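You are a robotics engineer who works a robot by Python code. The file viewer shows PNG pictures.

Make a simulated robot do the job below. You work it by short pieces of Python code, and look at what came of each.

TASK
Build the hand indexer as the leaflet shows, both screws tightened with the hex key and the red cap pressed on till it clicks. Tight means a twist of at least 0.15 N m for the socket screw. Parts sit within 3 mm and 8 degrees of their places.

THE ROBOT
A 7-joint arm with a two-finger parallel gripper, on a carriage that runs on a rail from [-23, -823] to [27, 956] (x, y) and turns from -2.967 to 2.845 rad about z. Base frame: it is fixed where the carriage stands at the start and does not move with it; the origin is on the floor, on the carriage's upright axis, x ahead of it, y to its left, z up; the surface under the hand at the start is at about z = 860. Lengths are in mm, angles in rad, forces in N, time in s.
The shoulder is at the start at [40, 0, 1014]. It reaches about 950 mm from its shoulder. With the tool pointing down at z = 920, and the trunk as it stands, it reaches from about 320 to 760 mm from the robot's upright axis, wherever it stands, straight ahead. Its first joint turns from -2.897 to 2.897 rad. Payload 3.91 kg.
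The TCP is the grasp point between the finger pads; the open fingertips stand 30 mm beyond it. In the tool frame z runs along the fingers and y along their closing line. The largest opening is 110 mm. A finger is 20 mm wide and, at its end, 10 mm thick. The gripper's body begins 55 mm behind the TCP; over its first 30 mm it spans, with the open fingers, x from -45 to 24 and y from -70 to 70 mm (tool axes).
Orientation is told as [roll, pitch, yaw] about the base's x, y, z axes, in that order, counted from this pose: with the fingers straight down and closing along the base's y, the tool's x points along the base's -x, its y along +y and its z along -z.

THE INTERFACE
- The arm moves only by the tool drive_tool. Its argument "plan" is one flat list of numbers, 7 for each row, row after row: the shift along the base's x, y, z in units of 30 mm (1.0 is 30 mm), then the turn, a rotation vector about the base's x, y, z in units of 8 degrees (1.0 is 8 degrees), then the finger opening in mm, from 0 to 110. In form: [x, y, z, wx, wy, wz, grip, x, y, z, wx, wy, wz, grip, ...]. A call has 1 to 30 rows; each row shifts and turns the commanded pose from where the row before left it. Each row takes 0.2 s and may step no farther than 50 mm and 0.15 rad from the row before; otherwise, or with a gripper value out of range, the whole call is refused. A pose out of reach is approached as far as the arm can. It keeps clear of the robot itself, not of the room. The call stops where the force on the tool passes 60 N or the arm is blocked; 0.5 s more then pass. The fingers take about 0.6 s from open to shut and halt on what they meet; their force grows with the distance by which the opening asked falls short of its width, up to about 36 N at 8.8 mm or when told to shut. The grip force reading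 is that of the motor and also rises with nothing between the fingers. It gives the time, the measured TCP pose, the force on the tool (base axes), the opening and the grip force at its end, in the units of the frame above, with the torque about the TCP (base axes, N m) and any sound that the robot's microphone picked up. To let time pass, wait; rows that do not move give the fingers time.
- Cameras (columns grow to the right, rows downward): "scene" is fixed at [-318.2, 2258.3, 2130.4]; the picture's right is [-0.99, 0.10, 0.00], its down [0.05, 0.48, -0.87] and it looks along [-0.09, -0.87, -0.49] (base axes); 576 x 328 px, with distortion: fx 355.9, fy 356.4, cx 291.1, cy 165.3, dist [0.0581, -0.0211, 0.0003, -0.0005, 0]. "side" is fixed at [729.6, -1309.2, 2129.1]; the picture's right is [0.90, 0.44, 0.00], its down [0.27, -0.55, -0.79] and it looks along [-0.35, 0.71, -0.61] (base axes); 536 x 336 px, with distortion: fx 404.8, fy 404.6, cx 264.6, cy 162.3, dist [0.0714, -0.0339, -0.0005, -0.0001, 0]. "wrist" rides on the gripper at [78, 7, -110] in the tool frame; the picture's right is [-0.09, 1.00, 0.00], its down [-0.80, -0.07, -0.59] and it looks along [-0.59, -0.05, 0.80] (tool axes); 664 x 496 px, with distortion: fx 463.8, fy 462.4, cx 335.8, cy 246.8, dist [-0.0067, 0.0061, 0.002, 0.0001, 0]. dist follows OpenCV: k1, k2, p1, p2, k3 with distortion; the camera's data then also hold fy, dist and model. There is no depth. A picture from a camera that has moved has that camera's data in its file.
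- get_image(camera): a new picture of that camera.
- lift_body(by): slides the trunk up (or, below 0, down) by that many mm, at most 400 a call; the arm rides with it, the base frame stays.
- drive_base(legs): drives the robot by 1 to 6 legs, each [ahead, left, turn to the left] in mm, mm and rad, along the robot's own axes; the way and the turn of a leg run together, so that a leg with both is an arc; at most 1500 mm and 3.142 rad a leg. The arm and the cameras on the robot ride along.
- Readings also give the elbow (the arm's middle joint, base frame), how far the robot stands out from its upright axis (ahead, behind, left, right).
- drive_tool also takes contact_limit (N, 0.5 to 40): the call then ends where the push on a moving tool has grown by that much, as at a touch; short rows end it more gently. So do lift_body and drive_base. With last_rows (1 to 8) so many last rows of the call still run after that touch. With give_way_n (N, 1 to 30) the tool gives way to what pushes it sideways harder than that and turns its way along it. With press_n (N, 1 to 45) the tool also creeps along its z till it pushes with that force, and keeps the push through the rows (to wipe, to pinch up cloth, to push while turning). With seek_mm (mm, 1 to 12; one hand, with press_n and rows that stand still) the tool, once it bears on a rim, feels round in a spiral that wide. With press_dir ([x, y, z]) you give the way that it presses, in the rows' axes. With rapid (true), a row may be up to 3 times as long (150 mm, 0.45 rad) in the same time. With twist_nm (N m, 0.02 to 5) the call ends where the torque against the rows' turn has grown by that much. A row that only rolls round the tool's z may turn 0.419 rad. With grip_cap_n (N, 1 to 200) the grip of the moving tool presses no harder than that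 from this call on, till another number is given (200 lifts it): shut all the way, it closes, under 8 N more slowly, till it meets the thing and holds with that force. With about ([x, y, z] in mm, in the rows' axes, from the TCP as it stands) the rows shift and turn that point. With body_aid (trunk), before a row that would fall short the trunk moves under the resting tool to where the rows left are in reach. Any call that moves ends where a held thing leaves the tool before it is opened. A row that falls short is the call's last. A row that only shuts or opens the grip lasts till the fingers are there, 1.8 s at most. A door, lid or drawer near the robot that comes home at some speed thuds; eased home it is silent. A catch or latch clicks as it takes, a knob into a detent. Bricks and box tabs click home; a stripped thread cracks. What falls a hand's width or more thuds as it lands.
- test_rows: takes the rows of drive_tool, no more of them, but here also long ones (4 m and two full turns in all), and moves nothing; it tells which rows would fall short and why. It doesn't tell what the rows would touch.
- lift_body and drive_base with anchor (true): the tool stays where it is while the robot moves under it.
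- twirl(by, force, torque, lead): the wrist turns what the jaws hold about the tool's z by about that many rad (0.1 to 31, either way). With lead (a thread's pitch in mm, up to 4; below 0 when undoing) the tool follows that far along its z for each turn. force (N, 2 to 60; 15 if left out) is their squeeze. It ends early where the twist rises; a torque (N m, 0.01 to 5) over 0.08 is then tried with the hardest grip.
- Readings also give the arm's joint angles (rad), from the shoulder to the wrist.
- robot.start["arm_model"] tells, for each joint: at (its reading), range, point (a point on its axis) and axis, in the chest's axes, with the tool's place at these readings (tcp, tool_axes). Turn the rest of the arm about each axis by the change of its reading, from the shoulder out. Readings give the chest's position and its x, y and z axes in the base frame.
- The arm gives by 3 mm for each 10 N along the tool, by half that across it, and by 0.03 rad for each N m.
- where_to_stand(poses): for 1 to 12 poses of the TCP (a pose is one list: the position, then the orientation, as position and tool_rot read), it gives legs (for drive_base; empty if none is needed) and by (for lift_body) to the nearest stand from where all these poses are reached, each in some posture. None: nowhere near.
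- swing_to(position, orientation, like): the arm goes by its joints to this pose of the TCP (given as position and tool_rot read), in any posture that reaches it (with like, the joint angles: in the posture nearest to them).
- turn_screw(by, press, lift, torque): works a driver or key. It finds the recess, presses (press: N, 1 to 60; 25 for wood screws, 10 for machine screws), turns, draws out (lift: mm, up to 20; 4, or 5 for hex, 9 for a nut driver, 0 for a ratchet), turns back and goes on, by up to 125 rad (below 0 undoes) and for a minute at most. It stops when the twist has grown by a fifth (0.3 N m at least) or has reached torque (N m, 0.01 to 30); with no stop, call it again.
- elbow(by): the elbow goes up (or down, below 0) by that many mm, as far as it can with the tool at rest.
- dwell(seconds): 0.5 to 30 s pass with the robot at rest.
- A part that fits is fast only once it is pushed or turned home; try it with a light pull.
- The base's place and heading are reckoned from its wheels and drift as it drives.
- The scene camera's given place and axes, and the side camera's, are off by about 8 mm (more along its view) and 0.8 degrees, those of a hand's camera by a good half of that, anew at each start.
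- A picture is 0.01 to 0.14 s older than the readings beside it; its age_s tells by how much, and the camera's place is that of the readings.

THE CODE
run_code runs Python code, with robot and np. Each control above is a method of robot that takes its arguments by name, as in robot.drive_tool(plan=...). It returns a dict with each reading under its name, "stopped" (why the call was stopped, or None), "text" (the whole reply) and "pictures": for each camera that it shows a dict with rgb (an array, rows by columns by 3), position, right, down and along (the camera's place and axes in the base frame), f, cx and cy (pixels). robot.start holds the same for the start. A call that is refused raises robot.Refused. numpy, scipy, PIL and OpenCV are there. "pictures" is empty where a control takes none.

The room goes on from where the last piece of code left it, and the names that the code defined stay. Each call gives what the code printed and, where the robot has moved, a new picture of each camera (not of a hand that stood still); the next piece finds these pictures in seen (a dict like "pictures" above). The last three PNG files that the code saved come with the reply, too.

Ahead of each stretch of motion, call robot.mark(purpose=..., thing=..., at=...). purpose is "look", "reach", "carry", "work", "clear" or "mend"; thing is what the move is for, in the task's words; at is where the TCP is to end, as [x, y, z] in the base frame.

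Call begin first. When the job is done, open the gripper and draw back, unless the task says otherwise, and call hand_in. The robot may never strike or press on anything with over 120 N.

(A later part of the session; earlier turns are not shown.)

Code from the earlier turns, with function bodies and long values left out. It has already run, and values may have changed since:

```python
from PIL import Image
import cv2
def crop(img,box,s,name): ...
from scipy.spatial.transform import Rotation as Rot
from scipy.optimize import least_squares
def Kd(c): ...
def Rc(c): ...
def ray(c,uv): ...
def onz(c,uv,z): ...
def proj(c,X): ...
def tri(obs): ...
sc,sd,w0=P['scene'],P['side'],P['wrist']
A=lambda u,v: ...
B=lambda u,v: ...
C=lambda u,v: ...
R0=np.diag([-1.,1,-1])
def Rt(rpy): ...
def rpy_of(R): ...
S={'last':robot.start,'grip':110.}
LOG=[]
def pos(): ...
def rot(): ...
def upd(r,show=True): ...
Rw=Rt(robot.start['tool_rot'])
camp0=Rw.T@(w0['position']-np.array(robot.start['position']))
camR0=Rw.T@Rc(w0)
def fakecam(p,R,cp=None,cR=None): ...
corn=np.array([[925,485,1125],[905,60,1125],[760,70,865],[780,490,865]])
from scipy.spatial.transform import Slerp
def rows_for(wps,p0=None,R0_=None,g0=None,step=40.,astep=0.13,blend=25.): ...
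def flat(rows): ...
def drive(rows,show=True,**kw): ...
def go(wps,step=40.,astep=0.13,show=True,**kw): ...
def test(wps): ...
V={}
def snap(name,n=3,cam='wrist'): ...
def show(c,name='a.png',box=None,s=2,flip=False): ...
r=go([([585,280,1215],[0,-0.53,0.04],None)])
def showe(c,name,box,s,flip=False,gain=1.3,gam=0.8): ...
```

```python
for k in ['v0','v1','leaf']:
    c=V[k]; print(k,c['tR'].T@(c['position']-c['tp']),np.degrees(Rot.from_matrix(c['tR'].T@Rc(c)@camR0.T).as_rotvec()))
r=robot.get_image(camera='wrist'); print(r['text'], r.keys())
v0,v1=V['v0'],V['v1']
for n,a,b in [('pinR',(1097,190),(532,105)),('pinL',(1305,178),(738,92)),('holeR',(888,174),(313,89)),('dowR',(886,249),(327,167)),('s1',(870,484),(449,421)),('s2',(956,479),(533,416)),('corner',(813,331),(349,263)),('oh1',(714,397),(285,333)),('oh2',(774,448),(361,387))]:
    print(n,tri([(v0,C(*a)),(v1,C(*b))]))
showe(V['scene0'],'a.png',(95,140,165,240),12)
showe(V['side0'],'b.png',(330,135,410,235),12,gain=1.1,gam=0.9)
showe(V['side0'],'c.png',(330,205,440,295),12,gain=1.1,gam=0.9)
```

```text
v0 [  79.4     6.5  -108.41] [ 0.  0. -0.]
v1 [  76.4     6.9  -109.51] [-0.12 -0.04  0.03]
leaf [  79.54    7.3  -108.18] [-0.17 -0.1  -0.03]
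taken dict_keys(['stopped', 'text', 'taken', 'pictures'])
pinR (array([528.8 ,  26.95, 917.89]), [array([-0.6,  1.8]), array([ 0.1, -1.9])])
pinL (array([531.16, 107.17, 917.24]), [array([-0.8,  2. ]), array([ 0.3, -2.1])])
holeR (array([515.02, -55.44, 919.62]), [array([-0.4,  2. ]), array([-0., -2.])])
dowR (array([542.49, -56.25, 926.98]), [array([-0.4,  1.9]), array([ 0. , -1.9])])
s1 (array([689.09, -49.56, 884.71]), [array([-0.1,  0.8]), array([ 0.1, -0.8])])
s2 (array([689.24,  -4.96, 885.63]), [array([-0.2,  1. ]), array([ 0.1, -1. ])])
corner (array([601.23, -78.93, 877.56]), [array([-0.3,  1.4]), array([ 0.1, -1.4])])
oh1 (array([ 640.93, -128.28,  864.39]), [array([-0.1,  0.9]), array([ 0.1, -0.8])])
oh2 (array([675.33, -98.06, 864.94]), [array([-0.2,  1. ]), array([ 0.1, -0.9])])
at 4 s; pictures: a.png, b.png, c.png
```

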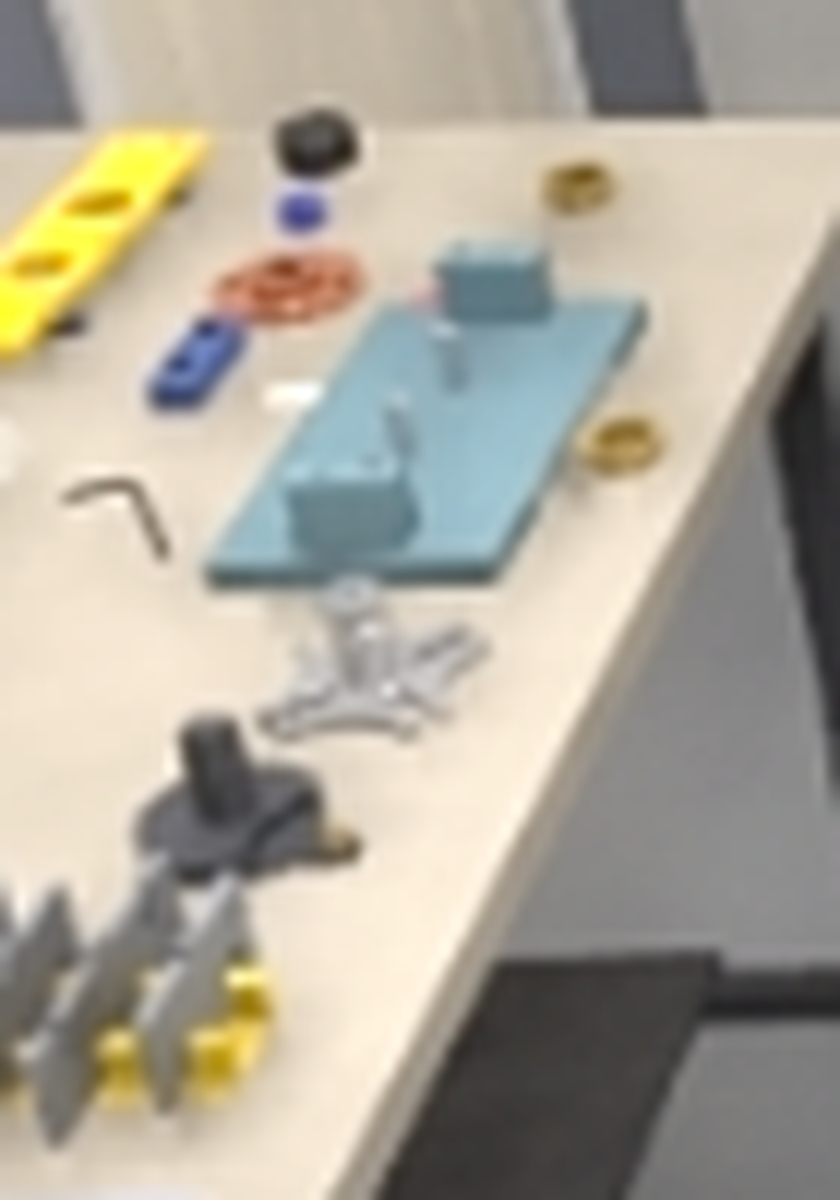

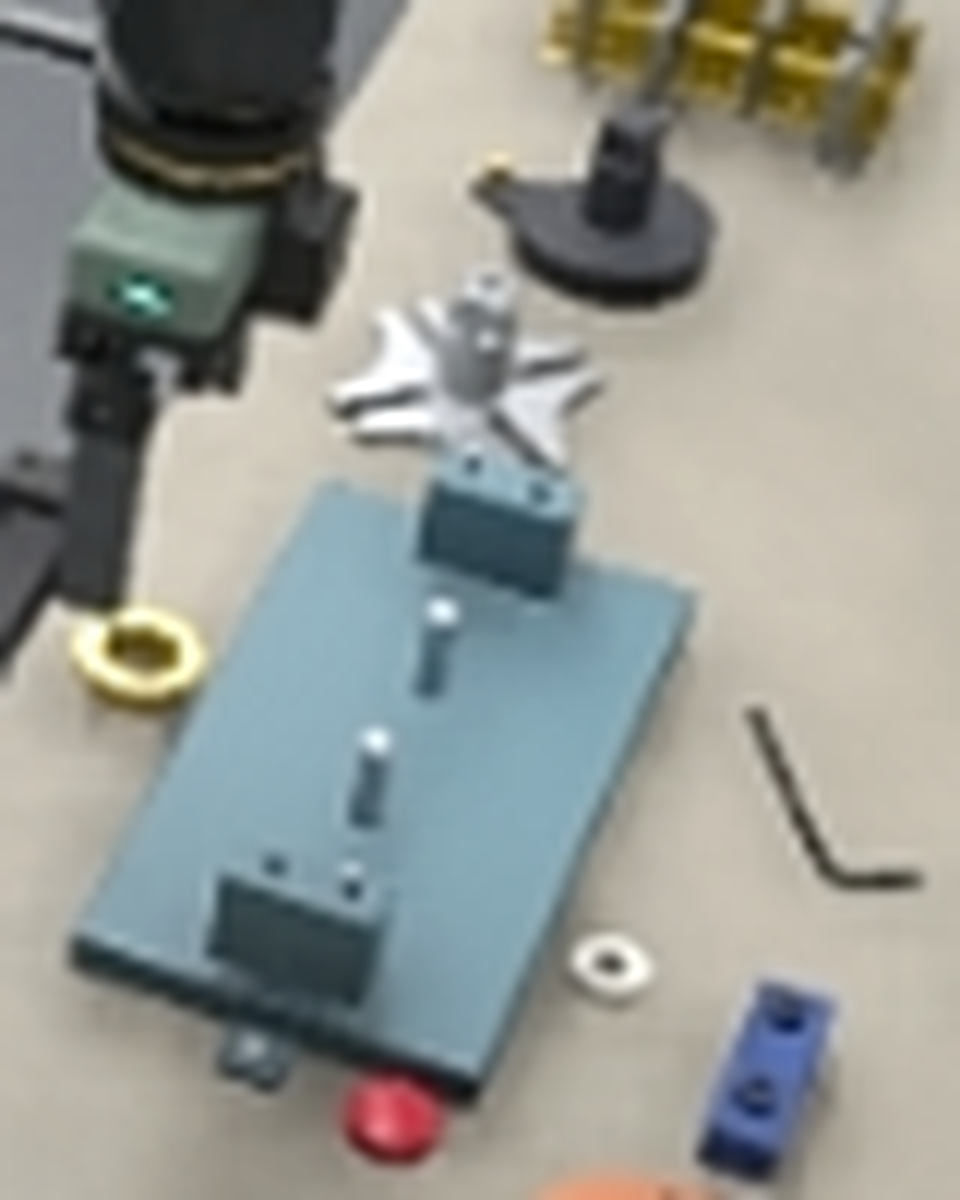

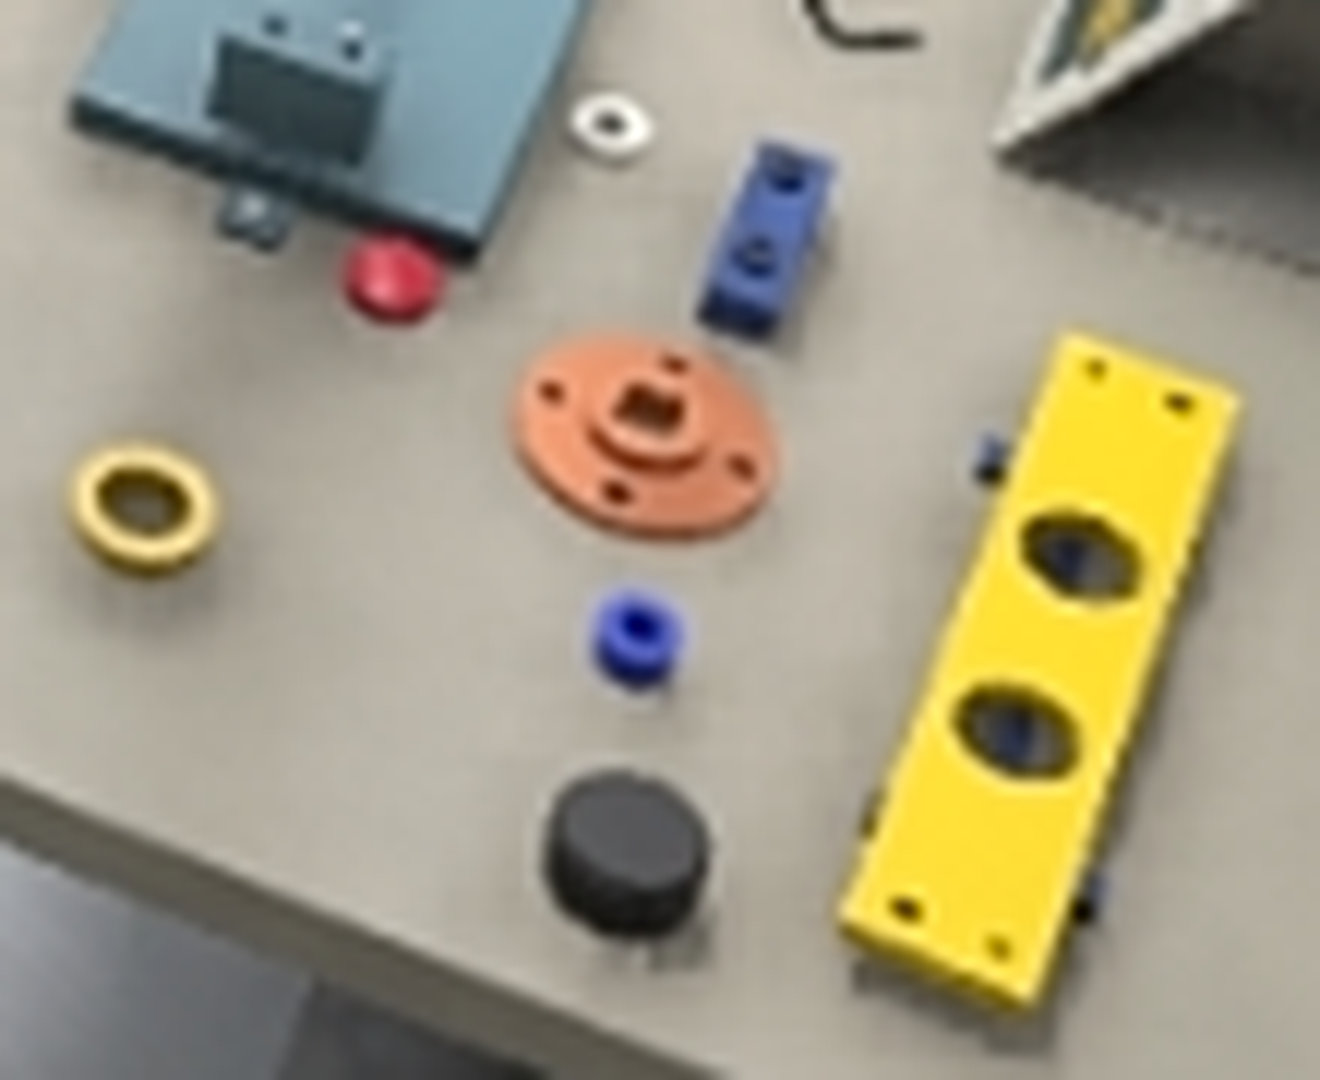

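```python
AM=robot.start['arm_model']
def fk(q,chest=None,axes=None):
    T=np.eye(4)
    for i in range(7):
        a=np.array(AM['axis'][i]);a/=np.linalg.norm(a);p=np.array(AM['point'][i]);R=Rot.from_rotvec(a*(q[i]-AM['at'][i])).as_matrix()
        M=np.eye(4);M[:3,:3]=R;M[:3,3]=p-R@p;T=T@M
    p=T[:3,:3]@np.array(AM['tcp'])+T[:3,3];R=T[:3,:3]@np.array(AM['tool_axes']).T
    if chest is not None:
        Cx=np.array(axes).T; return Cx@p+chest,Cx@R
    return p,R
cpn=np.array([78,7,-110.])
for k,r in zip(['v0','v1','leaf'],[robot.start]+LOG):
    c=V[k];p,R=fk(r['joint angles'],r['chest position'],r['chest axes'])
    Rm=Rc(c)@camR0.T
    print(k,'read',c['tp'],'fk',p,'cam',c['position']-c['tR']@cpn,'| rot mrad',1000*rpy_of(c['tR']),1000*rpy_of(R),1000*rpy_of(Rm))
    print('   cam in fk frame',R.T@(c['position']-p))
for i in range(3):
    c=robot.get_image(camera='wrist')['pictures']['wrist']; print(c['position'],c['along']*100)
print(seen['wrist']['position'],seen['wrist']['along']*100)
print(camR0.T*100)
```

```text
v0 read [ 473.6 -134.8 1172.2] fk [ 473.16 -134.89 1172.07] cam [ 472.2  -135.3  1170.61] | rot mrad [2. 1. 1.] [ 2.22 -0.18 -0.3 ] [2. 1. 1.]
   cam in fk frame [  78.84    6.51 -108.63]
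v1 read [ 519.7   81.5 1189. ] fk [ 519.54   81.16 1188.79] cam [ 521.3    81.4  1188.51] | rot mrad [2. 1. 1.] [ 0.72  2.03 -1.27] [4.03 0.31 0.54]
   cam in fk frame [  76.38    6.92 -109.65]
leaf read [ 585.1  277.9 1215.2] fk [ 584.95  278.27 1214.72] cam [ 584.68  278.18 1212.85] | rot mrad [  -5. -530.   36.] [  -4.46 -532.8    36.25] [  -2.31 -531.75   36.71]
   cam in fk frame [  78.87    7.02 -108.75]
[ 461.6  281.3 1268.3] [ 91.95  -2.16 -39.23]
[ 461.6  281.3 1268.3] [ 91.95  -2.16 -39.23]
[ 461.6  281.3 1268.3] [ 91.95  -2.16 -39.23]
[ 461.6  281.3 1268.3] [ 91.95  -2.16 -39.23]
[[ -8.79  99.61   0.15]
 [-80.08  -6.98 -59.49]
 [-59.25  -5.35  80.38]]
at 4 s; pictures: none, as the robot has not moved
```

```python
camRn=Rot.from_matrix([V[k]['tR'].T@Rc(V[k]) for k in ['v0','v1','leaf']]).mean().as_matrix(); print(camRn.T*100)
pts=[('pinR',(1097,190),(532,105)),('pinL',(1305,178),(738,92)),('holeR',(888,174),(313,89)),('dowR',(886,249),(327,167)),('s1',(870,484),(449,421)),('s2',(956,479),(533,416)),('corner',(813,331),(349,263)),('oh1',(714,397),(285,333)),('oh2',(774,448),(361,387))]
f0=fakecam(v0['tp'],v0['tR'],cpn,camRn);f1=fakecam(v1['tp'],v1['tR'],cpn,camRn)
for n,a,b in pts: print(n,tri([(f0,C(*a)),(f1,C(*b))]))
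print('blue',onz(f0,C(550,497),877),'white',onz(f1,C(540,289),866))
for p in [[692,-218,892],[692,-218,960],[705,-300,900]]:
    test([([600,0,1100],[0,0,0],None),(p,[0,0,0],None)])
```

```text
[[ -8.79  99.61  -0.03]
 [-80.03  -7.07 -59.54]
 [-59.31  -5.21  80.34]]
pinR (array([527.96,  27.2 , 922.31]), [array([ 0.1, -0.2]), array([-0. ,  0.2])])
pinL (array([530.19, 106.65, 922.07]), [array([ 0.1, -0.1]), array([-0. ,  0.1])])
holeR (array([514.36, -54.54, 923.76]), [array([ 0. , -0.1]), array([-0. ,  0.1])])
dowR (array([541.61, -55.37, 931.07]), [array([ 0. , -0.1]), array([-0. ,  0.1])])
s1 (array([686.96, -48.73, 889.3 ]), [array([ 0.1, -0.6]), array([-0.1,  0.6])])
s2 (array([687.15,  -4.48, 890.18]), [array([ 0.1, -0.5]), array([-0.1,  0.5])])
corner (array([599.8 , -77.83, 882.25]), [array([ 0. , -0.2]), array([-0. ,  0.2])])
oh1 (array([ 639.1 , -126.73,  869.33]), [array([ 0.1, -0.6]), array([-0.1,  0.6])])
oh2 (array([673.23, -96.79, 869.84]), [array([ 0.1, -0.4]), array([-0.1,  0.4])])
blue [ 690.34 -219.64  877.  ] white [627.71   6.73 866.  ]
every row is in reach
every row is in reach
every row is in reach
at 4 s; pictures: scene, wrist, side
```

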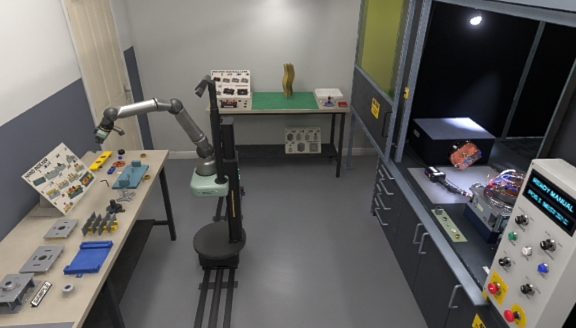

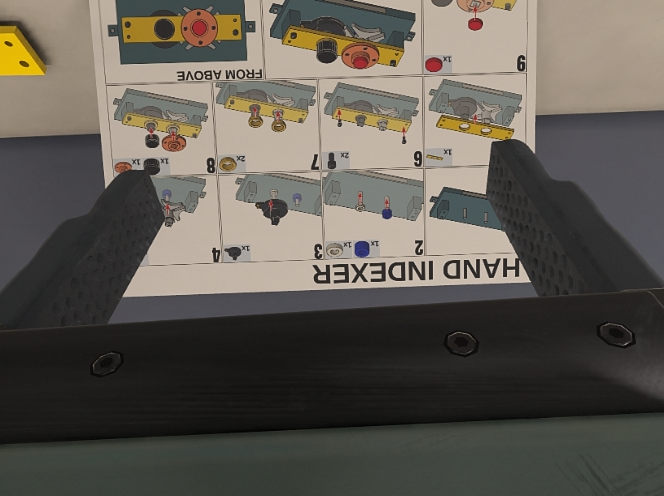

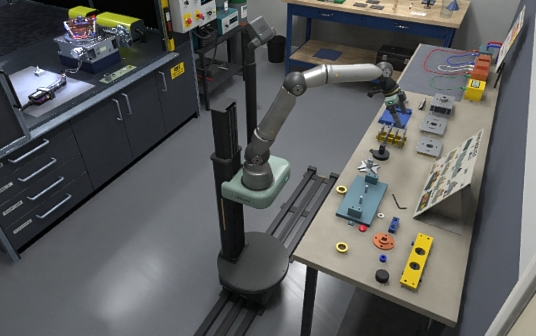

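```python
def snap(name,n=3,cam='wrist'):
    ims=[]
    for i in range(n):
        r=robot.get_image(camera=cam); c=r['pictures'][cam]; ims.append(c['rgb'].astype(float))
    c=dict(c); c['rgb']=np.clip(np.mean(ims,0)+.5,0,255).astype(np.uint8); c['tp']=pos(); c['tR']=rot(); c['r']={k:v for k,v in S['last'].items() if k!='pictures'}; V[name]=c
    return c
V['v0']['r']=robot.start;V['v1']['r']=LOG[0];V['leaf']['r']=LOG[1]
robot.mark(purpose='reach',thing='blue spacer',at=[690,-220,893])
r=go([([660,-100,1060],[0,0,0],60),([690,-220,950],[0,0,0],46)])
snap('v2'); print(r['text'])
show(V['v2'],'a.png',(0,0,664,340),2)
```

```text
t 8.2 p [689.9, -219.6, 951.5] rpy [0.006, -0.003, 0.001] F [-0.8, -0.1, -0.5] T [0.04, -0.01, 0.03] gap 46.0 gf 0.1 stop None {"joints allow a turn about the tool's z of": [3.665, -2.967]}
time: 8.2
position: [689.9, -219.6, 951.5]
tool_rot: [0.006, -0.003, 0.001]
force: [-0.8, -0.1, -0.5]
ft_torque: [0.04, -0.01, 0.03]
finger_gap: 46.0
grasp_force: 0.1
joint angles: [0.34, 0.935, 0.024, 0.892, -0.012, 1.314, -0.323]
elbow: [350.7, -108.4, 1209.2]
joints allow a turn about the tool's z of: [3.665, -2.967]
trunk travel left (down, up): [-459.0, 131.0]
robot x, y, heading: [0.5, -3.1, 0.004]
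stands out: [739.0, 209.0, 1169.0, 1036.0]
chest position: [-0.3, -0.0, 1014.4]
chest axes: [[1.0, 0.0, 0.0001], [0.0, 1.0, 0.0], [-0.0001, 0.0, 1.0]]
at 8 s; pictures: scene, wrist, side, a.png
```

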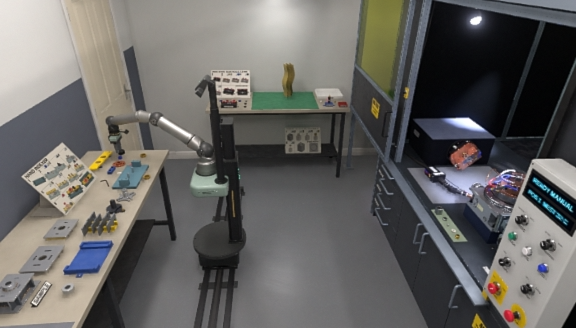

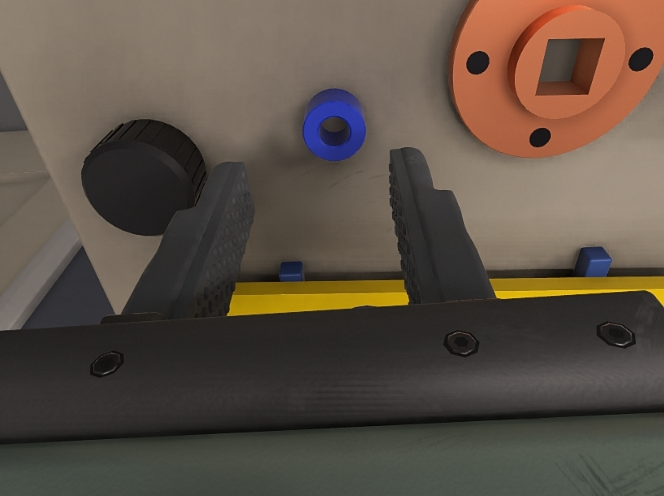

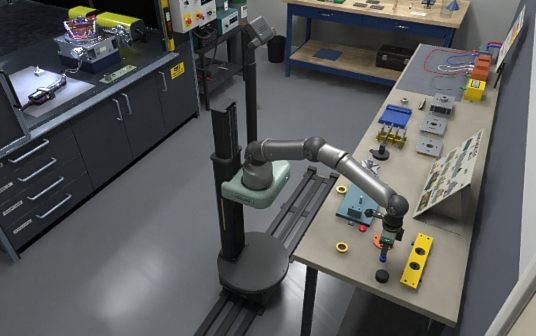

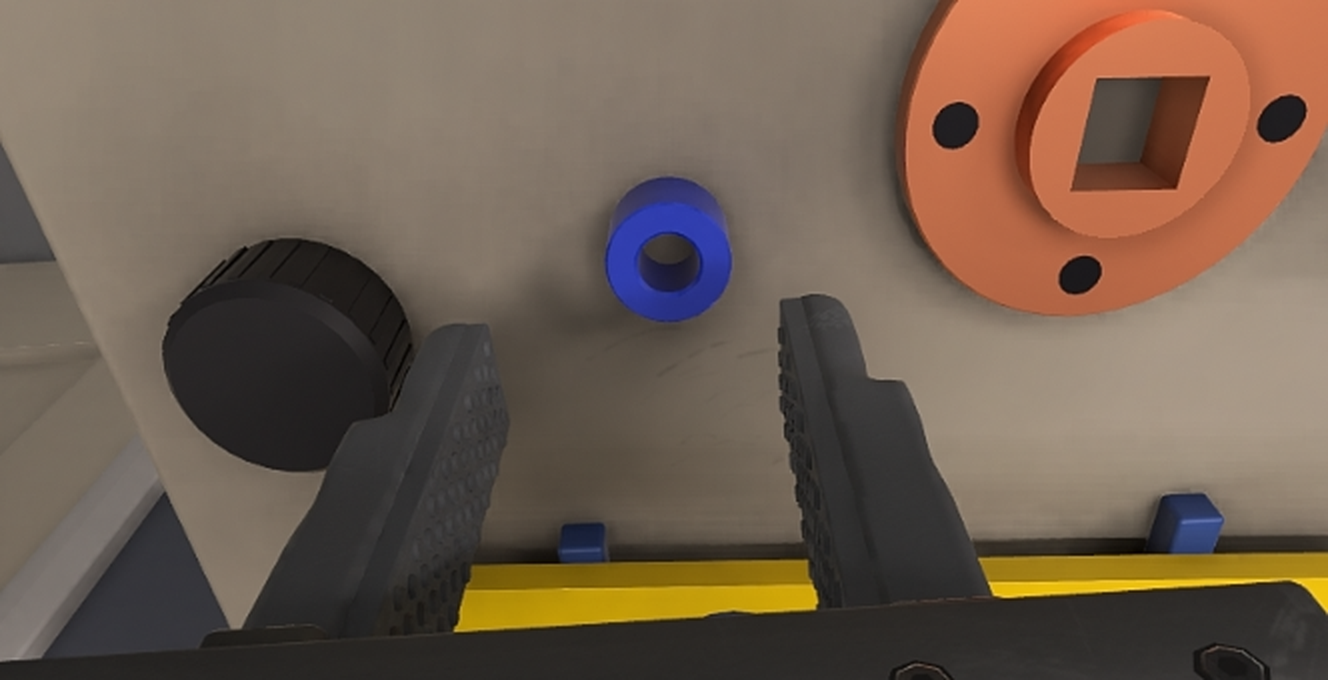

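```python
from scipy.ndimage import map_coordinates, gaussian_filter
from PIL import ImageDraw
CAL={'cp':cpn.copy(),'cR':camRn.copy(),'dv':{}}
def pose_of(r):
    p,R=fk(r['joint angles'],r['chest position'],r['chest axes'])
    R2=Rt(r['tool_rot']); p2=np.array(r['position'],float)
    return p2*0.7+p*0.3, Rot.from_matrix([R,R2]).mean().as_matrix()
def vpose(k,dv=None):
    c=V[k]
    if 'pp' not in c: c['pp'],c['pR']=pose_of(c['r'])
    d=CAL['dv'].get(k,np.zeros(6)) if dv is None else dv
    return c['pp']+d[:3],Rot.from_rotvec(d[3:]/1000).as_matrix()@c['pR']
def cam(k):
    c=fakecam(*vpose(k),CAL['cp'],CAL['cR']); c['rgb']=V[k]['rgb']; return c
def tcam(k=None):
    c=fakecam(np.zeros(3),np.eye(3),CAL['cp'],CAL['cR'])
    if k: c['rgb']=V[k]['rgb']
    return c
def circ(X,r,ang): return np.array(X)+r*np.c_[np.cos(ang),np.sin(ang),0*ang]
def edge_search(img,uv,n,w,minG=3):
    t=np.arange(-w-1,w+1.01,0.2); Pp=uv[:,None,:]+t[None,:,None]*n[:,None,:]
    im=img.astype(float)
    prof=np.stack([map_coordinates(im[...,ch],[Pp[...,1],Pp[...,0]],order=3,mode='nearest') for ch in range(3)],-1)
    g=np.linalg.norm(prof[:,6:]-prof[:,:-6],axis=2); tt=t[3:-3]
    i=g.argmax(1); ok=(i>1)&(i<len(tt)-2)&(g.max(1)>minG)&(uv[:,0]>2)&(uv[:,0]<661)&(uv[:,1]>2)
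    i=np.clip(i,1,len(tt)-2); a=np.arange(len(i)); y0,y1,y2=g[a,i-1],g[a,i],g[a,i+1]
    off=tt[i]+0.2*0.5*(y0-y2)/np.minimum(y0-2*y1+y2,-1e-9)
    return (uv+off[:,None]*n)[ok]
def edges(c,X,r,w=2.5,arcs=((0,360),),N=60):
    ang=np.radians(np.concatenate([np.linspace(a,b,max(4,int(N*(b-a)/360)),endpoint=False) for a,b in arcs]))
    uv=proj(c,circ(X,r,ang)); tg=proj(c,circ(X,r,ang+0.01))-uv; n=np.c_[tg[:,1],-tg[:,0]]; n/=np.linalg.norm(n,axis=1)[:,None]
    return edge_search(c['rgb'],uv,n,w)
def fitc(c,X,r,ws=(4,2,1.5),arcs=((0,360),),fixr=False):
    X=np.array(X,float)
    for w in ws:
        e=edges(c,X,r,w,arcs); Q=onz(c,e,X[2])[:,:2]; s=c['f']/((X-c['position'])@c['along']); r0=r
        f=lambda p:np.r_[(np.linalg.norm(Q-p[:2],axis=1)-(r0 if fixr else p[2]))*s,(p[2]-r0)*0.01]
        o=least_squares(f,[X[0],X[1],r],loss='soft_l1',f_scale=0.3); X[:2]=o.x[:2]; r=r0 if fixr else o.x[2]
    res=f(o.x)[:-1]; good=np.abs(res)<max(0.4,2.5*np.median(np.abs(res)))
    return X,r,e[good],np.std(res[good])
F={}   # name -> dict(X,r,obs{view:edges})
def addc(name,k,uv=None,z=None,r=None,arcs=((0,360),),ws=(3,2,1.5),fixr=False,q=False):
    c=cam(k); f=F.get(name)
    z=f['X'][2] if z is None else z; r=f['r'] if r is None else r
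    X=f['X'].copy() if uv is None else onz(c,uv,z)
    X,r,e,sd_=fitc(c,X,r,ws,arcs,fixr)
    if f is None: f=F[name]={'X':X,'r':r,'obs':{}}
    f['obs'][k]=e
    if not q: print(name,k,X,round(r,2),len(e),round(sd_,2))
PT={}
def addp(name,k,uv,z=None):
    if name not in PT: PT[name]={'X':onz(cam(k),uv,z),'obs':{}}
    PT[name]['obs'][k]=np.array(uv,float)
def overlay(k,name,box=(0,0,664,340),s=2,extra=(),c=None,gain=1.2,gam=0.85,feats=True,lines=()):
    c=cam(k) if c is None else c
    a=(np.clip(c['rgb']/255*gain,0,1)**gam*255).astype(np.uint8)
    im=Image.fromarray(a).crop(box); im=im.resize((int(im.width*s),int(im.height*s)),Image.BICUBIC); d=ImageDraw.Draw(im)
    T=lambda uv:(np.array(uv)+.5-box[:2])*s-.5
    if feats:
        for n,f in F.items():
            if k in f['obs']:
                for p in T(f['obs'][k]): d.ellipse([p[0]-1,p[1]-1,p[0]+1,p[1]+1],fill=(0,255,0))
    for X in extra:
        for p in T(proj(c,np.array(X).reshape(-1,3))): d.ellipse([p[0]-1,p[1]-1,p[0]+1,p[1]+1],fill=(255,0,255))
    for X in lines: d.line([tuple(p) for p in T(proj(c,np.array(X)))],fill=(255,0,0))
    im.save(name)
addc('dotF','v0',C(714,397),868,4.2);addc('dotF','v1',C(285,333),arcs=((90,270),),fixr=True)
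addc('dotL','v0',C(774,448),868,4.2);addc('dotL','v1',C(361,387));addc('dotL','v2',C(1281,118))
addc('dotR','v0',C(654,450),868,4.2);addc('dotR','v2',C(955,125))
addc('dotB','v0',C(714,497),868,4.2);addc('dotB','v2',C(1080,275))
addc('pinR','v0',C(1097,190),921,5.5);addc('pinR','v1',C(532,105))
addc('pinL','v0',C(1305,178),921,5.5);addc('pinL','v1',C(738,92))
addc('holeR','v0',C(888,174),923,4.3);addc('holeR','v1',C(313,89))
addc('holeL','v1',C(951,113),923,4.3)
addc('blue','v0',C(550,497),877,12,arcs=((-100,100),));addc('blue','v2',C(668,262),arcs=((-100,100),))
addc('knob','v0',C(403,534),890,22,arcs=((-130,60),));addc('knob','v2',C(278,372),arcs=((-130,10),))
overlay('v2','a.png',(200,70,460,240),6)
overlay('v0','b.png',(100,110,200,240),8)
overlay('v0','c.png',(450,110,550,240),8)
```

```text
dotF v0 [ 640.55 -126.83  868.  ] 4.39 60 0.1
dotF v1 [ 638.94 -127.96  868.  ] 4.39 30 0.07
dotL v0 [675.05 -96.76 868.  ] 4.36 60 0.1
dotL v1 [673.19 -98.2  868.  ] 4.43 60 0.08
dotL v2 [671.94 -95.17 868.  ] 4.6 60 0.13
dotR v0 [ 670.8  -161.13  868.  ] 4.41 60 0.1
dotR v2 [ 667.62 -160.24  868.  ] 4.57 60 0.11
dotB v0 [ 705.21 -130.96  868.  ] 4.45 60 0.12
dotB v2 [ 702.4  -129.74  868.  ] 4.6 60 0.14
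pinR v0 [529.09  27.83 921.  ] 5.05 58 0.12
pinR v1 [528.37  26.51 921.  ] 5.06 54 0.11
pinL v0 [531.01 108.16 921.  ] 5.31 47 0.32
pinL v1 [530.52 106.55 921.  ] 5.03 60 0.1
holeR v0 [514.74 -54.36 923.  ] 4.28 60 0.09
holeR v1 [514.03 -55.05 923.  ] 4.22 60 0.1
holeL v1 [544.76 188.35 923.  ] 4.22 60 0.09
blue v0 [ 690.54 -220.05  877.  ] 13.13 33 0.12
blue v2 [ 688.28 -219.75  877.  ] 12.91 30 0.18
knob v0 [ 702.79 -303.36  890.  ] 23.25 27 0.18
knob v2 [ 701.48 -303.71  890.  ] 23.02 23 0.25
at 8 s; pictures: a.png, b.png, c.png
```

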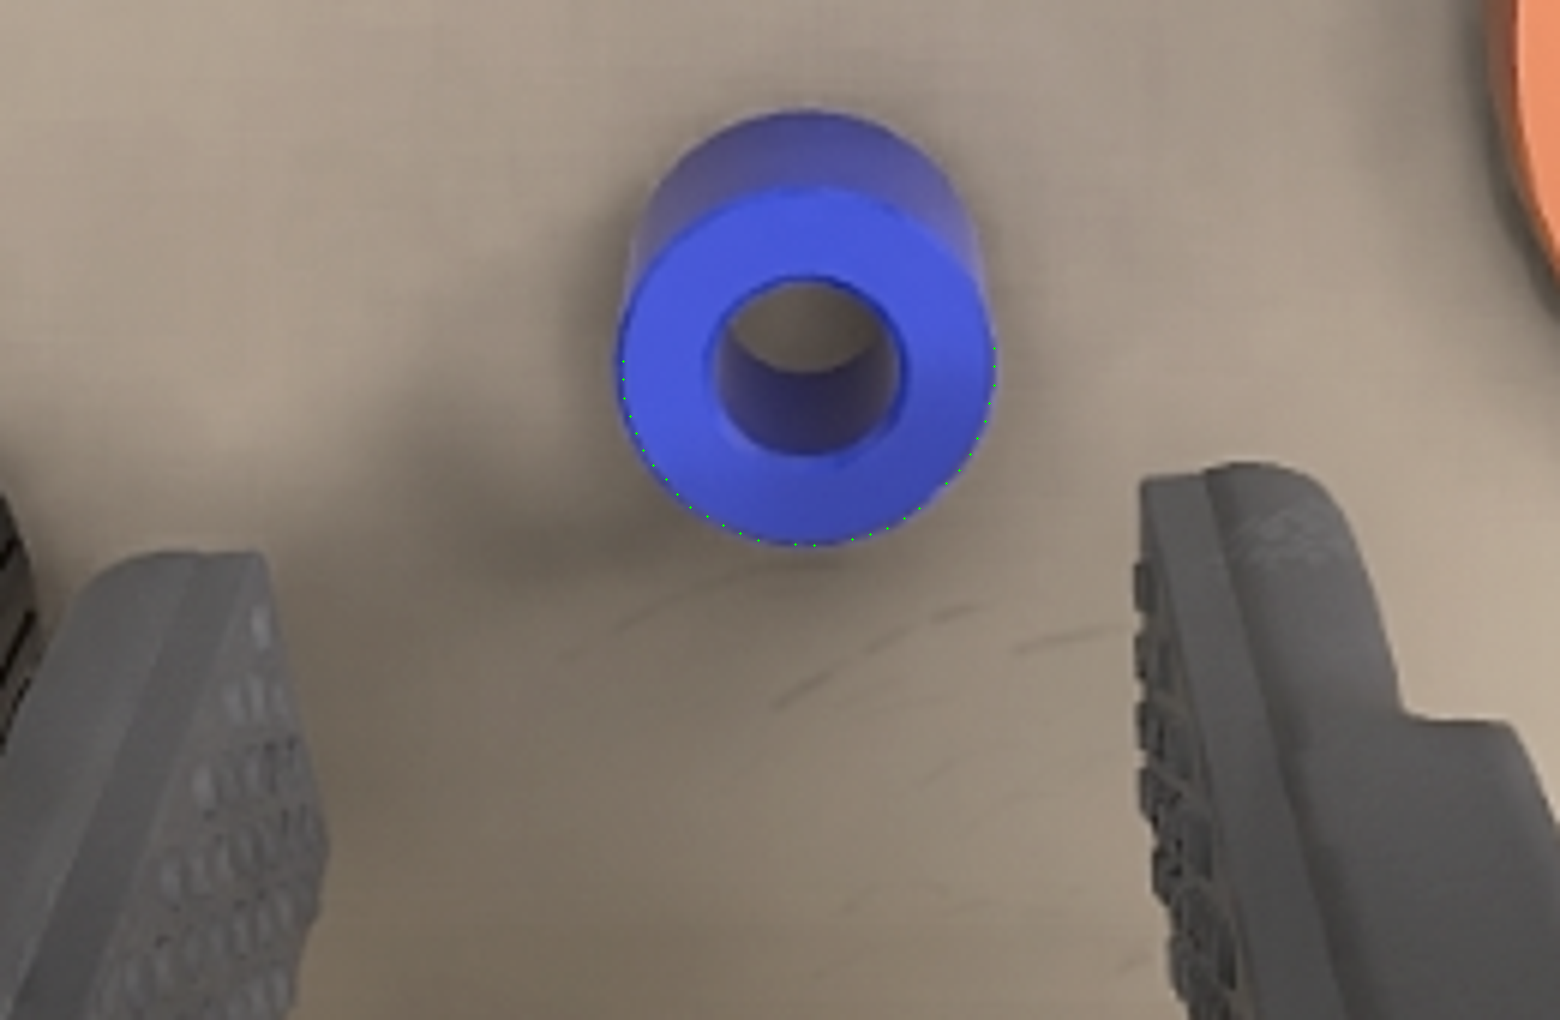

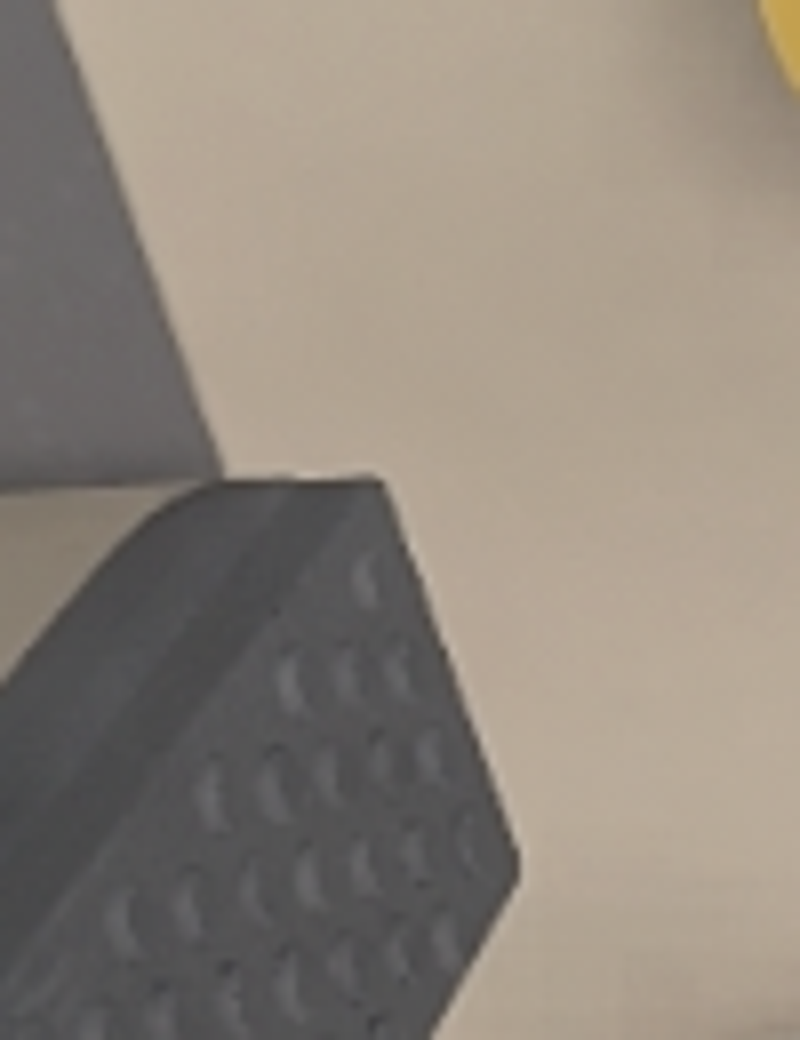

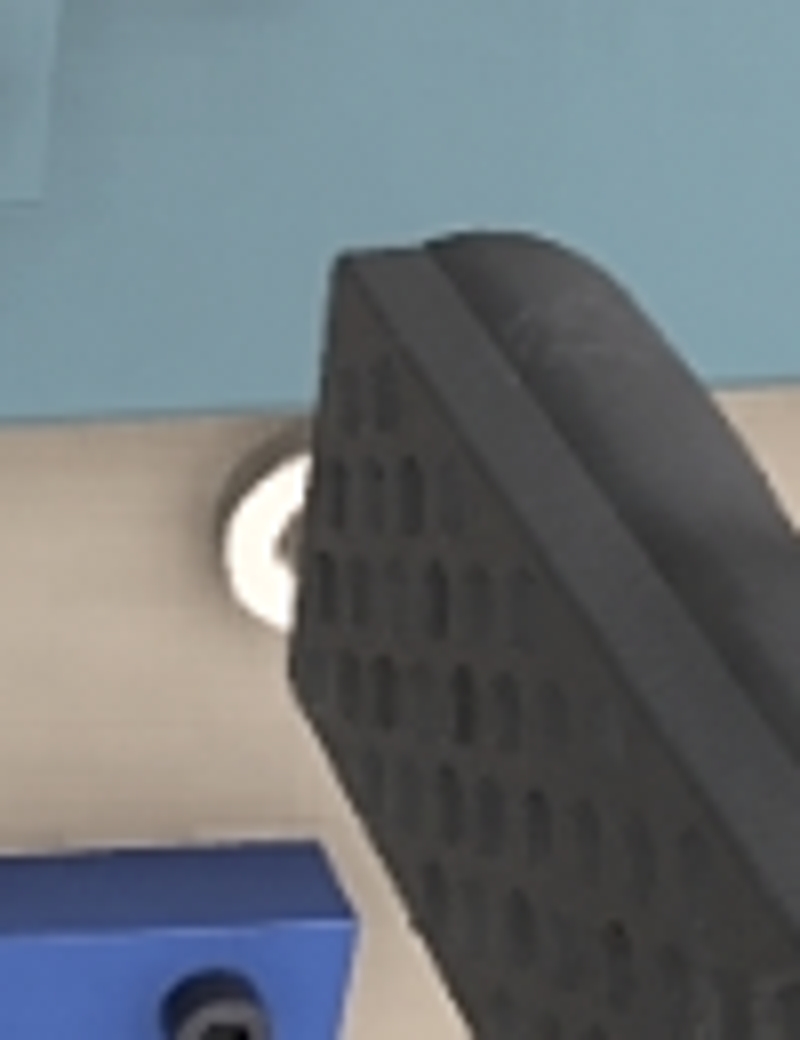

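```python
FING=[(110.1,1,-1,(147.4,169.3)),(110.1,-1,-1,(164.9,218.6)),(110.1,1,1,(491.6,141.3)),(110.1,-1,1,(485.4,194.6)),(46,1,-1,(243.4,161.6)),(46,-1,-1,(254.6,212.1)),(46,1,1,(389.9,149.3))]
addc('pinL','v0',C(1305,178),921,5.05,fixr=True,ws=(1.5,1.2))
def nrm(uv):
    K,d=Kd(w0); n=cv2.undistortPoints(np.array(uv,float).reshape(-1,1,2),K,d).reshape(-1,2); return np.c_[n,np.ones(len(n))]
ZPRI={}
def ba(pr=None,sp=0.25,sr=0.8,verbose=True):
    fs=[n for n in F if len(F[n]['obs'])>1 or n in ZPRI]; ps=[n for n in PT if len(PT[n]['obs'])>1]
    vs=[k for k in V if any(k in F[n]['obs'] for n in fs) or any(k in PT[n]['obs'] for n in ps)]
    E={(n,k):nrm(e) for n in fs for k,e in F[n]['obs'].items()}; EP={(n,k):nrm(e)[0] for n in ps for k,e in PT[n]['obs'].items()}
    FN=nrm([f[3] for f in FING]); FA=np.array([f[:3] for f in FING])
    x0=np.r_[CAL['cp']-cpn,1000*Rot.from_matrix(CAL['cR']@camRn.T).as_rotvec(),CAL.get('fing',[10,0.4]),np.concatenate([CAL['dv'].get(k,np.zeros(6)) for k in vs]),np.concatenate([np.r_[F[n]['X'],F[n]['r']] for n in fs]+[PT[n]['X'] for n in ps])]
    o1=8+6*len(vs); o2=o1+4*len(fs)
    def fun(x,det=None):
        cp=cpn+x[:3]; cR=Rot.from_rotvec(x[3:6]/1000).as_matrix()@camRn
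        res=[x[:3]/3,x[3:6]/6,[(x[6]-10)/0.5,(x[7]-0.4)/0.3]]
        Xf=np.c_[FA[:,1]*x[6],FA[:,2]*(FA[:,0]/2+x[7]),30+0*FA[:,0]]; Xc=(Xf-cp)@cR
        res.append(((Xc[:,:2]/Xc[:,2:]-FN[:,:2])*463/0.7).ravel())
        if det is not None: det['fing']=np.std(res[-1])*0.7
        cams={}
        for i,k in enumerate(vs):
            d=x[8+6*i:14+6*i]; p,R=vpose(k,d); cams[k]=(p+R@cp,R@cR); res+=[d[:3]/sp,d[3:]/sr]
        for i,n in enumerate(fs):
            X=x[o1+4*i:o1+4*i+3]; r=x[o1+4*i+3]
            if n in ZPRI: res.append([(X[2]-ZPRI[n][0])/ZPRI[n][1]])
            for k in F[n]['obs']:
                p,R=cams[k]; D=E[n,k]@R.T; t=(X[2]-p[2])/D[:,2]; Q=p[:2]+D[:,:2]*t[:,None]
                e=(np.linalg.norm(Q-X[:2],axis=1)-r)*463/t
                if det is not None: det[n,k]=np.sqrt(np.mean(e**2))
                e=e-0.5*e.mean()
                res.append(e/(0.12*np.sqrt(len(e))))
        for i,n in enumerate(ps):
            X=x[o2+3*i:o2+3*i+3]
            for k in PT[n]['obs']:
                p,R=cams[k]; Xc=(X-p)@R; e=(Xc[:2]/Xc[2]-EP[n,k][:2])*463; res.append(e/0.4)
                if det is not None: det[n,k]=np.linalg.norm(e)
        return np.concatenate(res)
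    o=least_squares(fun,x0,method='lm'); x=o.x; sdv=np.sqrt(np.diag(np.linalg.inv(o.jac.T@o.jac)))
    CAL['cp']=cpn+x[:3]; CAL['cR']=Rot.from_rotvec(x[3:6]/1000).as_matrix()@camRn; CAL['fing']=x[6:8]
    for i,k in enumerate(vs): CAL['dv'][k]=x[8+6*i:14+6*i]
    for i,n in enumerate(fs): F[n]['X']=x[o1+4*i:o1+4*i+3].copy();F[n]['r']=x[o1+4*i+3];F[n]['sd']=sdv[o1+4*i:o1+4*i+3]
    for i,n in enumerate(ps): PT[n]['X']=x[o2+3*i:o2+3*i+3].copy()
    det={};fun(x,det)
    if verbose:
        print('cam',x[:8],'sd',sdv[:6],'cost',round(2*o.cost,1))
        for k in vs[-3:]: print(' ',k,CAL['dv'][k])
        print(' big res',{k:round(v,2) for k,v in det.items() if v>0.35})
    for n in fs:
        if pr is None or n in pr: print(' ',n,F[n]['X'],round(F[n]['r'],2),F[n]['sd'])
    for n in ps:
        if pr is None or n in pr: print(' ',n,PT[n]['X'])
ba()
c=cam('v2')
for z in [858,860,862]: print(fitc(c,np.r_[F['blue']['X'][:2],z],F['blue']['r'],arcs=((120,240),),fixr=True)[:2])
```

```text
pinL v0 [531.33 108.44 921.  ] 5.05 48 0.08
cam [-4.6   5.52  2.64  3.19  3.54  0.41  9.72  0.66] sd [0.39 0.25 0.61 1.54 1.53 1.25] cost 36.7
  v0 [-0.    0.08 -0.13  0.25  0.54 -0.09]
  v1 [-0.   -0.04  0.13 -0.52 -0.48  0.31]
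  v2 [ 0.   -0.04 -0.01  0.06  0.04 -0.13]
 big res {}
  dotF [ 640.94 -122.57  868.63] 4.41 [0.64 0.39 1.02]
  dotL [674.65 -92.82 868.95] 4.47 [0.51 0.4  0.76]
  dotR [ 670.35 -156.55  869.35] 4.45 [0.49 0.33 0.86]
  dotB [ 704.38 -126.73  869.09] 4.48 [0.56 0.39 0.87]
  pinR [531.26  30.91 920.46] 5.0 [0.51 0.39 0.85]
  pinL [533.3  110.54 920.64] 5.01 [0.56 0.41 0.94]
  holeR [517.14 -50.41 922.14] 4.22 [0.47 0.37 0.83]
  blue [ 690.77 -214.76  877.54] 12.72 [0.66 0.3  1.26]
  knob [ 705.59 -299.04  886.95] 23.08 [0.82 0.7  1.4 ]
(array([ 691.48, -215.03,  858.  ]), np.float64(12.722120141674589))
(array([ 690.87, -214.98,  860.  ]), np.float64(12.722120141674589))
(array([ 690.26, -214.92,  862.  ]), np.float64(12.722120141674589))
at 8 s; pictures: none, as the robot has not moved
```

```python
robot.mark(purpose='reach',thing='blue spacer',at=[690.8,-214.9,894])
r=go([([690.8,-214.9,925],[0,0,0],42),([690.8,-214.9,894],[0,0,0],40)],step=25)
snap('v3')
addc('blue','v3',arcs=((-100,100),))
ba(['blue'])
overlay('v3','a.png')
```

```text
t 9.7 p [690.2, -215.6, 893.1] rpy [0.0, 0.001, 0.002] F [-0.6, 0.2, 0.1] T [-0.02, 0.02, 0.02] gap 39.6 gf 0.0 stop None {"joints allow a turn about the tool's z of": [3.665, -2.967]}
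blue v3 [ 689.81 -214.7   877.54] 12.3 30 0.16
cam [-4.84  5.44  2.49  2.9   5.36 -0.    9.71  0.67] sd [0.37 0.22 0.61 1.34 1.3  1.23] cost 49.2
  v1 [-0.01 -0.01  0.14 -0.45 -0.52  0.36]
  v2 [-0.23 -0.08 -0.28  0.06  0.25 -0.04]
  v3 [ 0.22  0.02  0.24 -0.02 -0.05 -0.  ]
 big res {('blue', 'v0'): np.float64(0.36), ('blue', 'v2'): np.float64(0.35), ('blue', 'v3'): np.float64(0.36)}
  blue [ 691.1  -214.86  875.91] 12.61 [0.63 0.22 1.13]
at 10 s; pictures: scene, wrist, side, a.png
```

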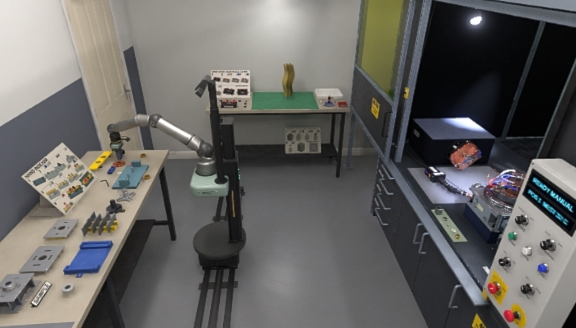

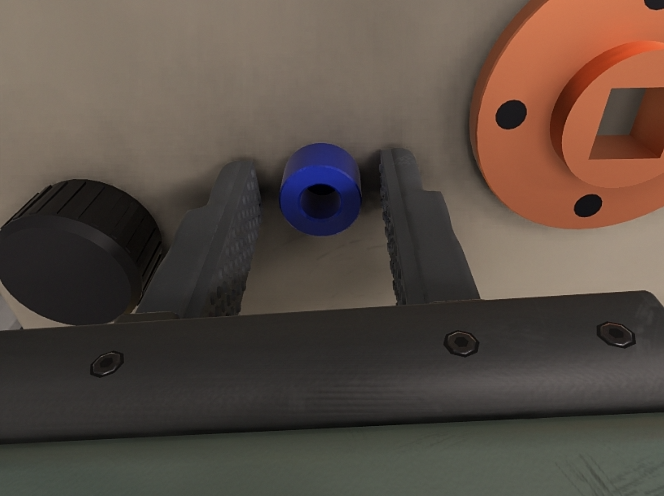

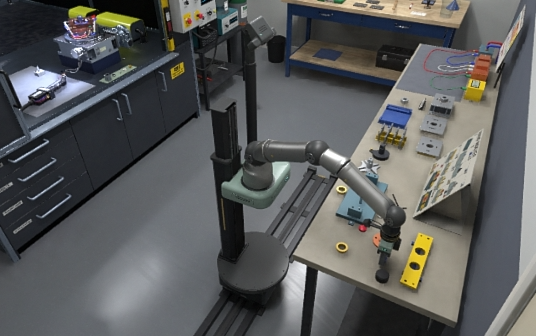

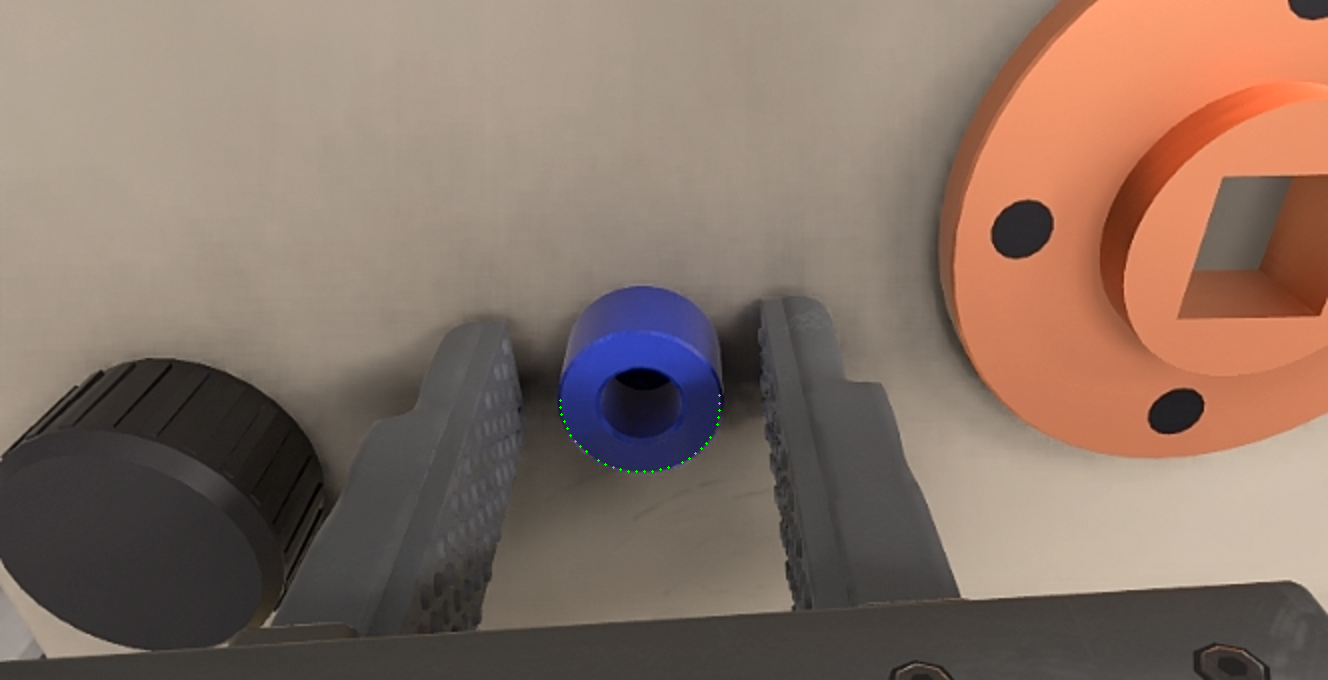

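```python
def grip(g,cap=None,n=1):
    kw={} if cap is None else {'grip_cap_n':cap}
    return drive([[0,0,0,0,0,0,g]]*n,**kw)
addc('dotR','v3');addc('dotB','v3')
r=grip(0,20); print(r['text'])
snap('v3g')
robot.mark(purpose='carry',thing='blue spacer',at=[533,110.5,912])
r=go([([690,-214,930],[0,0,0],0),([660,-150,985],[0,0,0],0),([533,110.5,1003],[0,0,0],0)])
snap('v4')
overlay('v4','a.png',extra=[F['pinL']['X'],F['pinR']['X'],F['holeL']['X']])
```

```text
dotR v3 [ 670.08 -156.8   868.72] 4.46 60 0.13
dotB v3 [ 703.88 -127.1   868.43] 4.49 60 0.16
t 10.8 p [690.3, -215.5, 893.2] rpy [-0.002, -0.001, 0.002] F [-0.3, 0.9, -0.4] T [0.02, -0.01, -0.02] gap 25.3 gf 17.4 stop None {'mean force': [-0.12, -0.03, 0.09], "joints allow a turn about the tool's z of": [3.665, -2.967]}
time: 10.8
position: [690.3, -215.5, 893.2]
tool_rot: [-0.002, -0.001, 0.002]
force: [-0.3, 0.9, -0.4]
mean force: [-0.12, -0.03, 0.09]
ft_torque: [0.02, -0.01, -0.02]
finger_gap: 25.3
grasp_force: 17.4
joint angles: [0.328, 0.977, 0.019, 0.97, -0.017, 1.192, -0.312]
elbow: [357.7, -109.3, 1196.0]
joints allow a turn about the tool's z of: [3.665, -2.967]
trunk travel left (down, up): [-459.0, 131.0]
robot x, y, heading: [0.5, -3.1, 0.004]
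stands out: [739.0, 209.0, 1169.0, 1036.0]
chest position: [-0.2, -0.1, 1014.4]
chest axes: [[1.0, 0.0, 0.0], [0.0, 1.0, 0.0], [0.0, 0.0, 1.0]]
t 14.1 p [532.0, 111.0, 1002.8] rpy [0.007, 0.002, 0.003] F [-0.2, -0.6, 0.2] T [-0.02, 0.0, 0.03] gap 24.6 gf 20.9 stop None {"joints allow a turn about the tool's z of": [2.967, -4.014]}
at 14 s; pictures: scene, wrist, side, a.png
```

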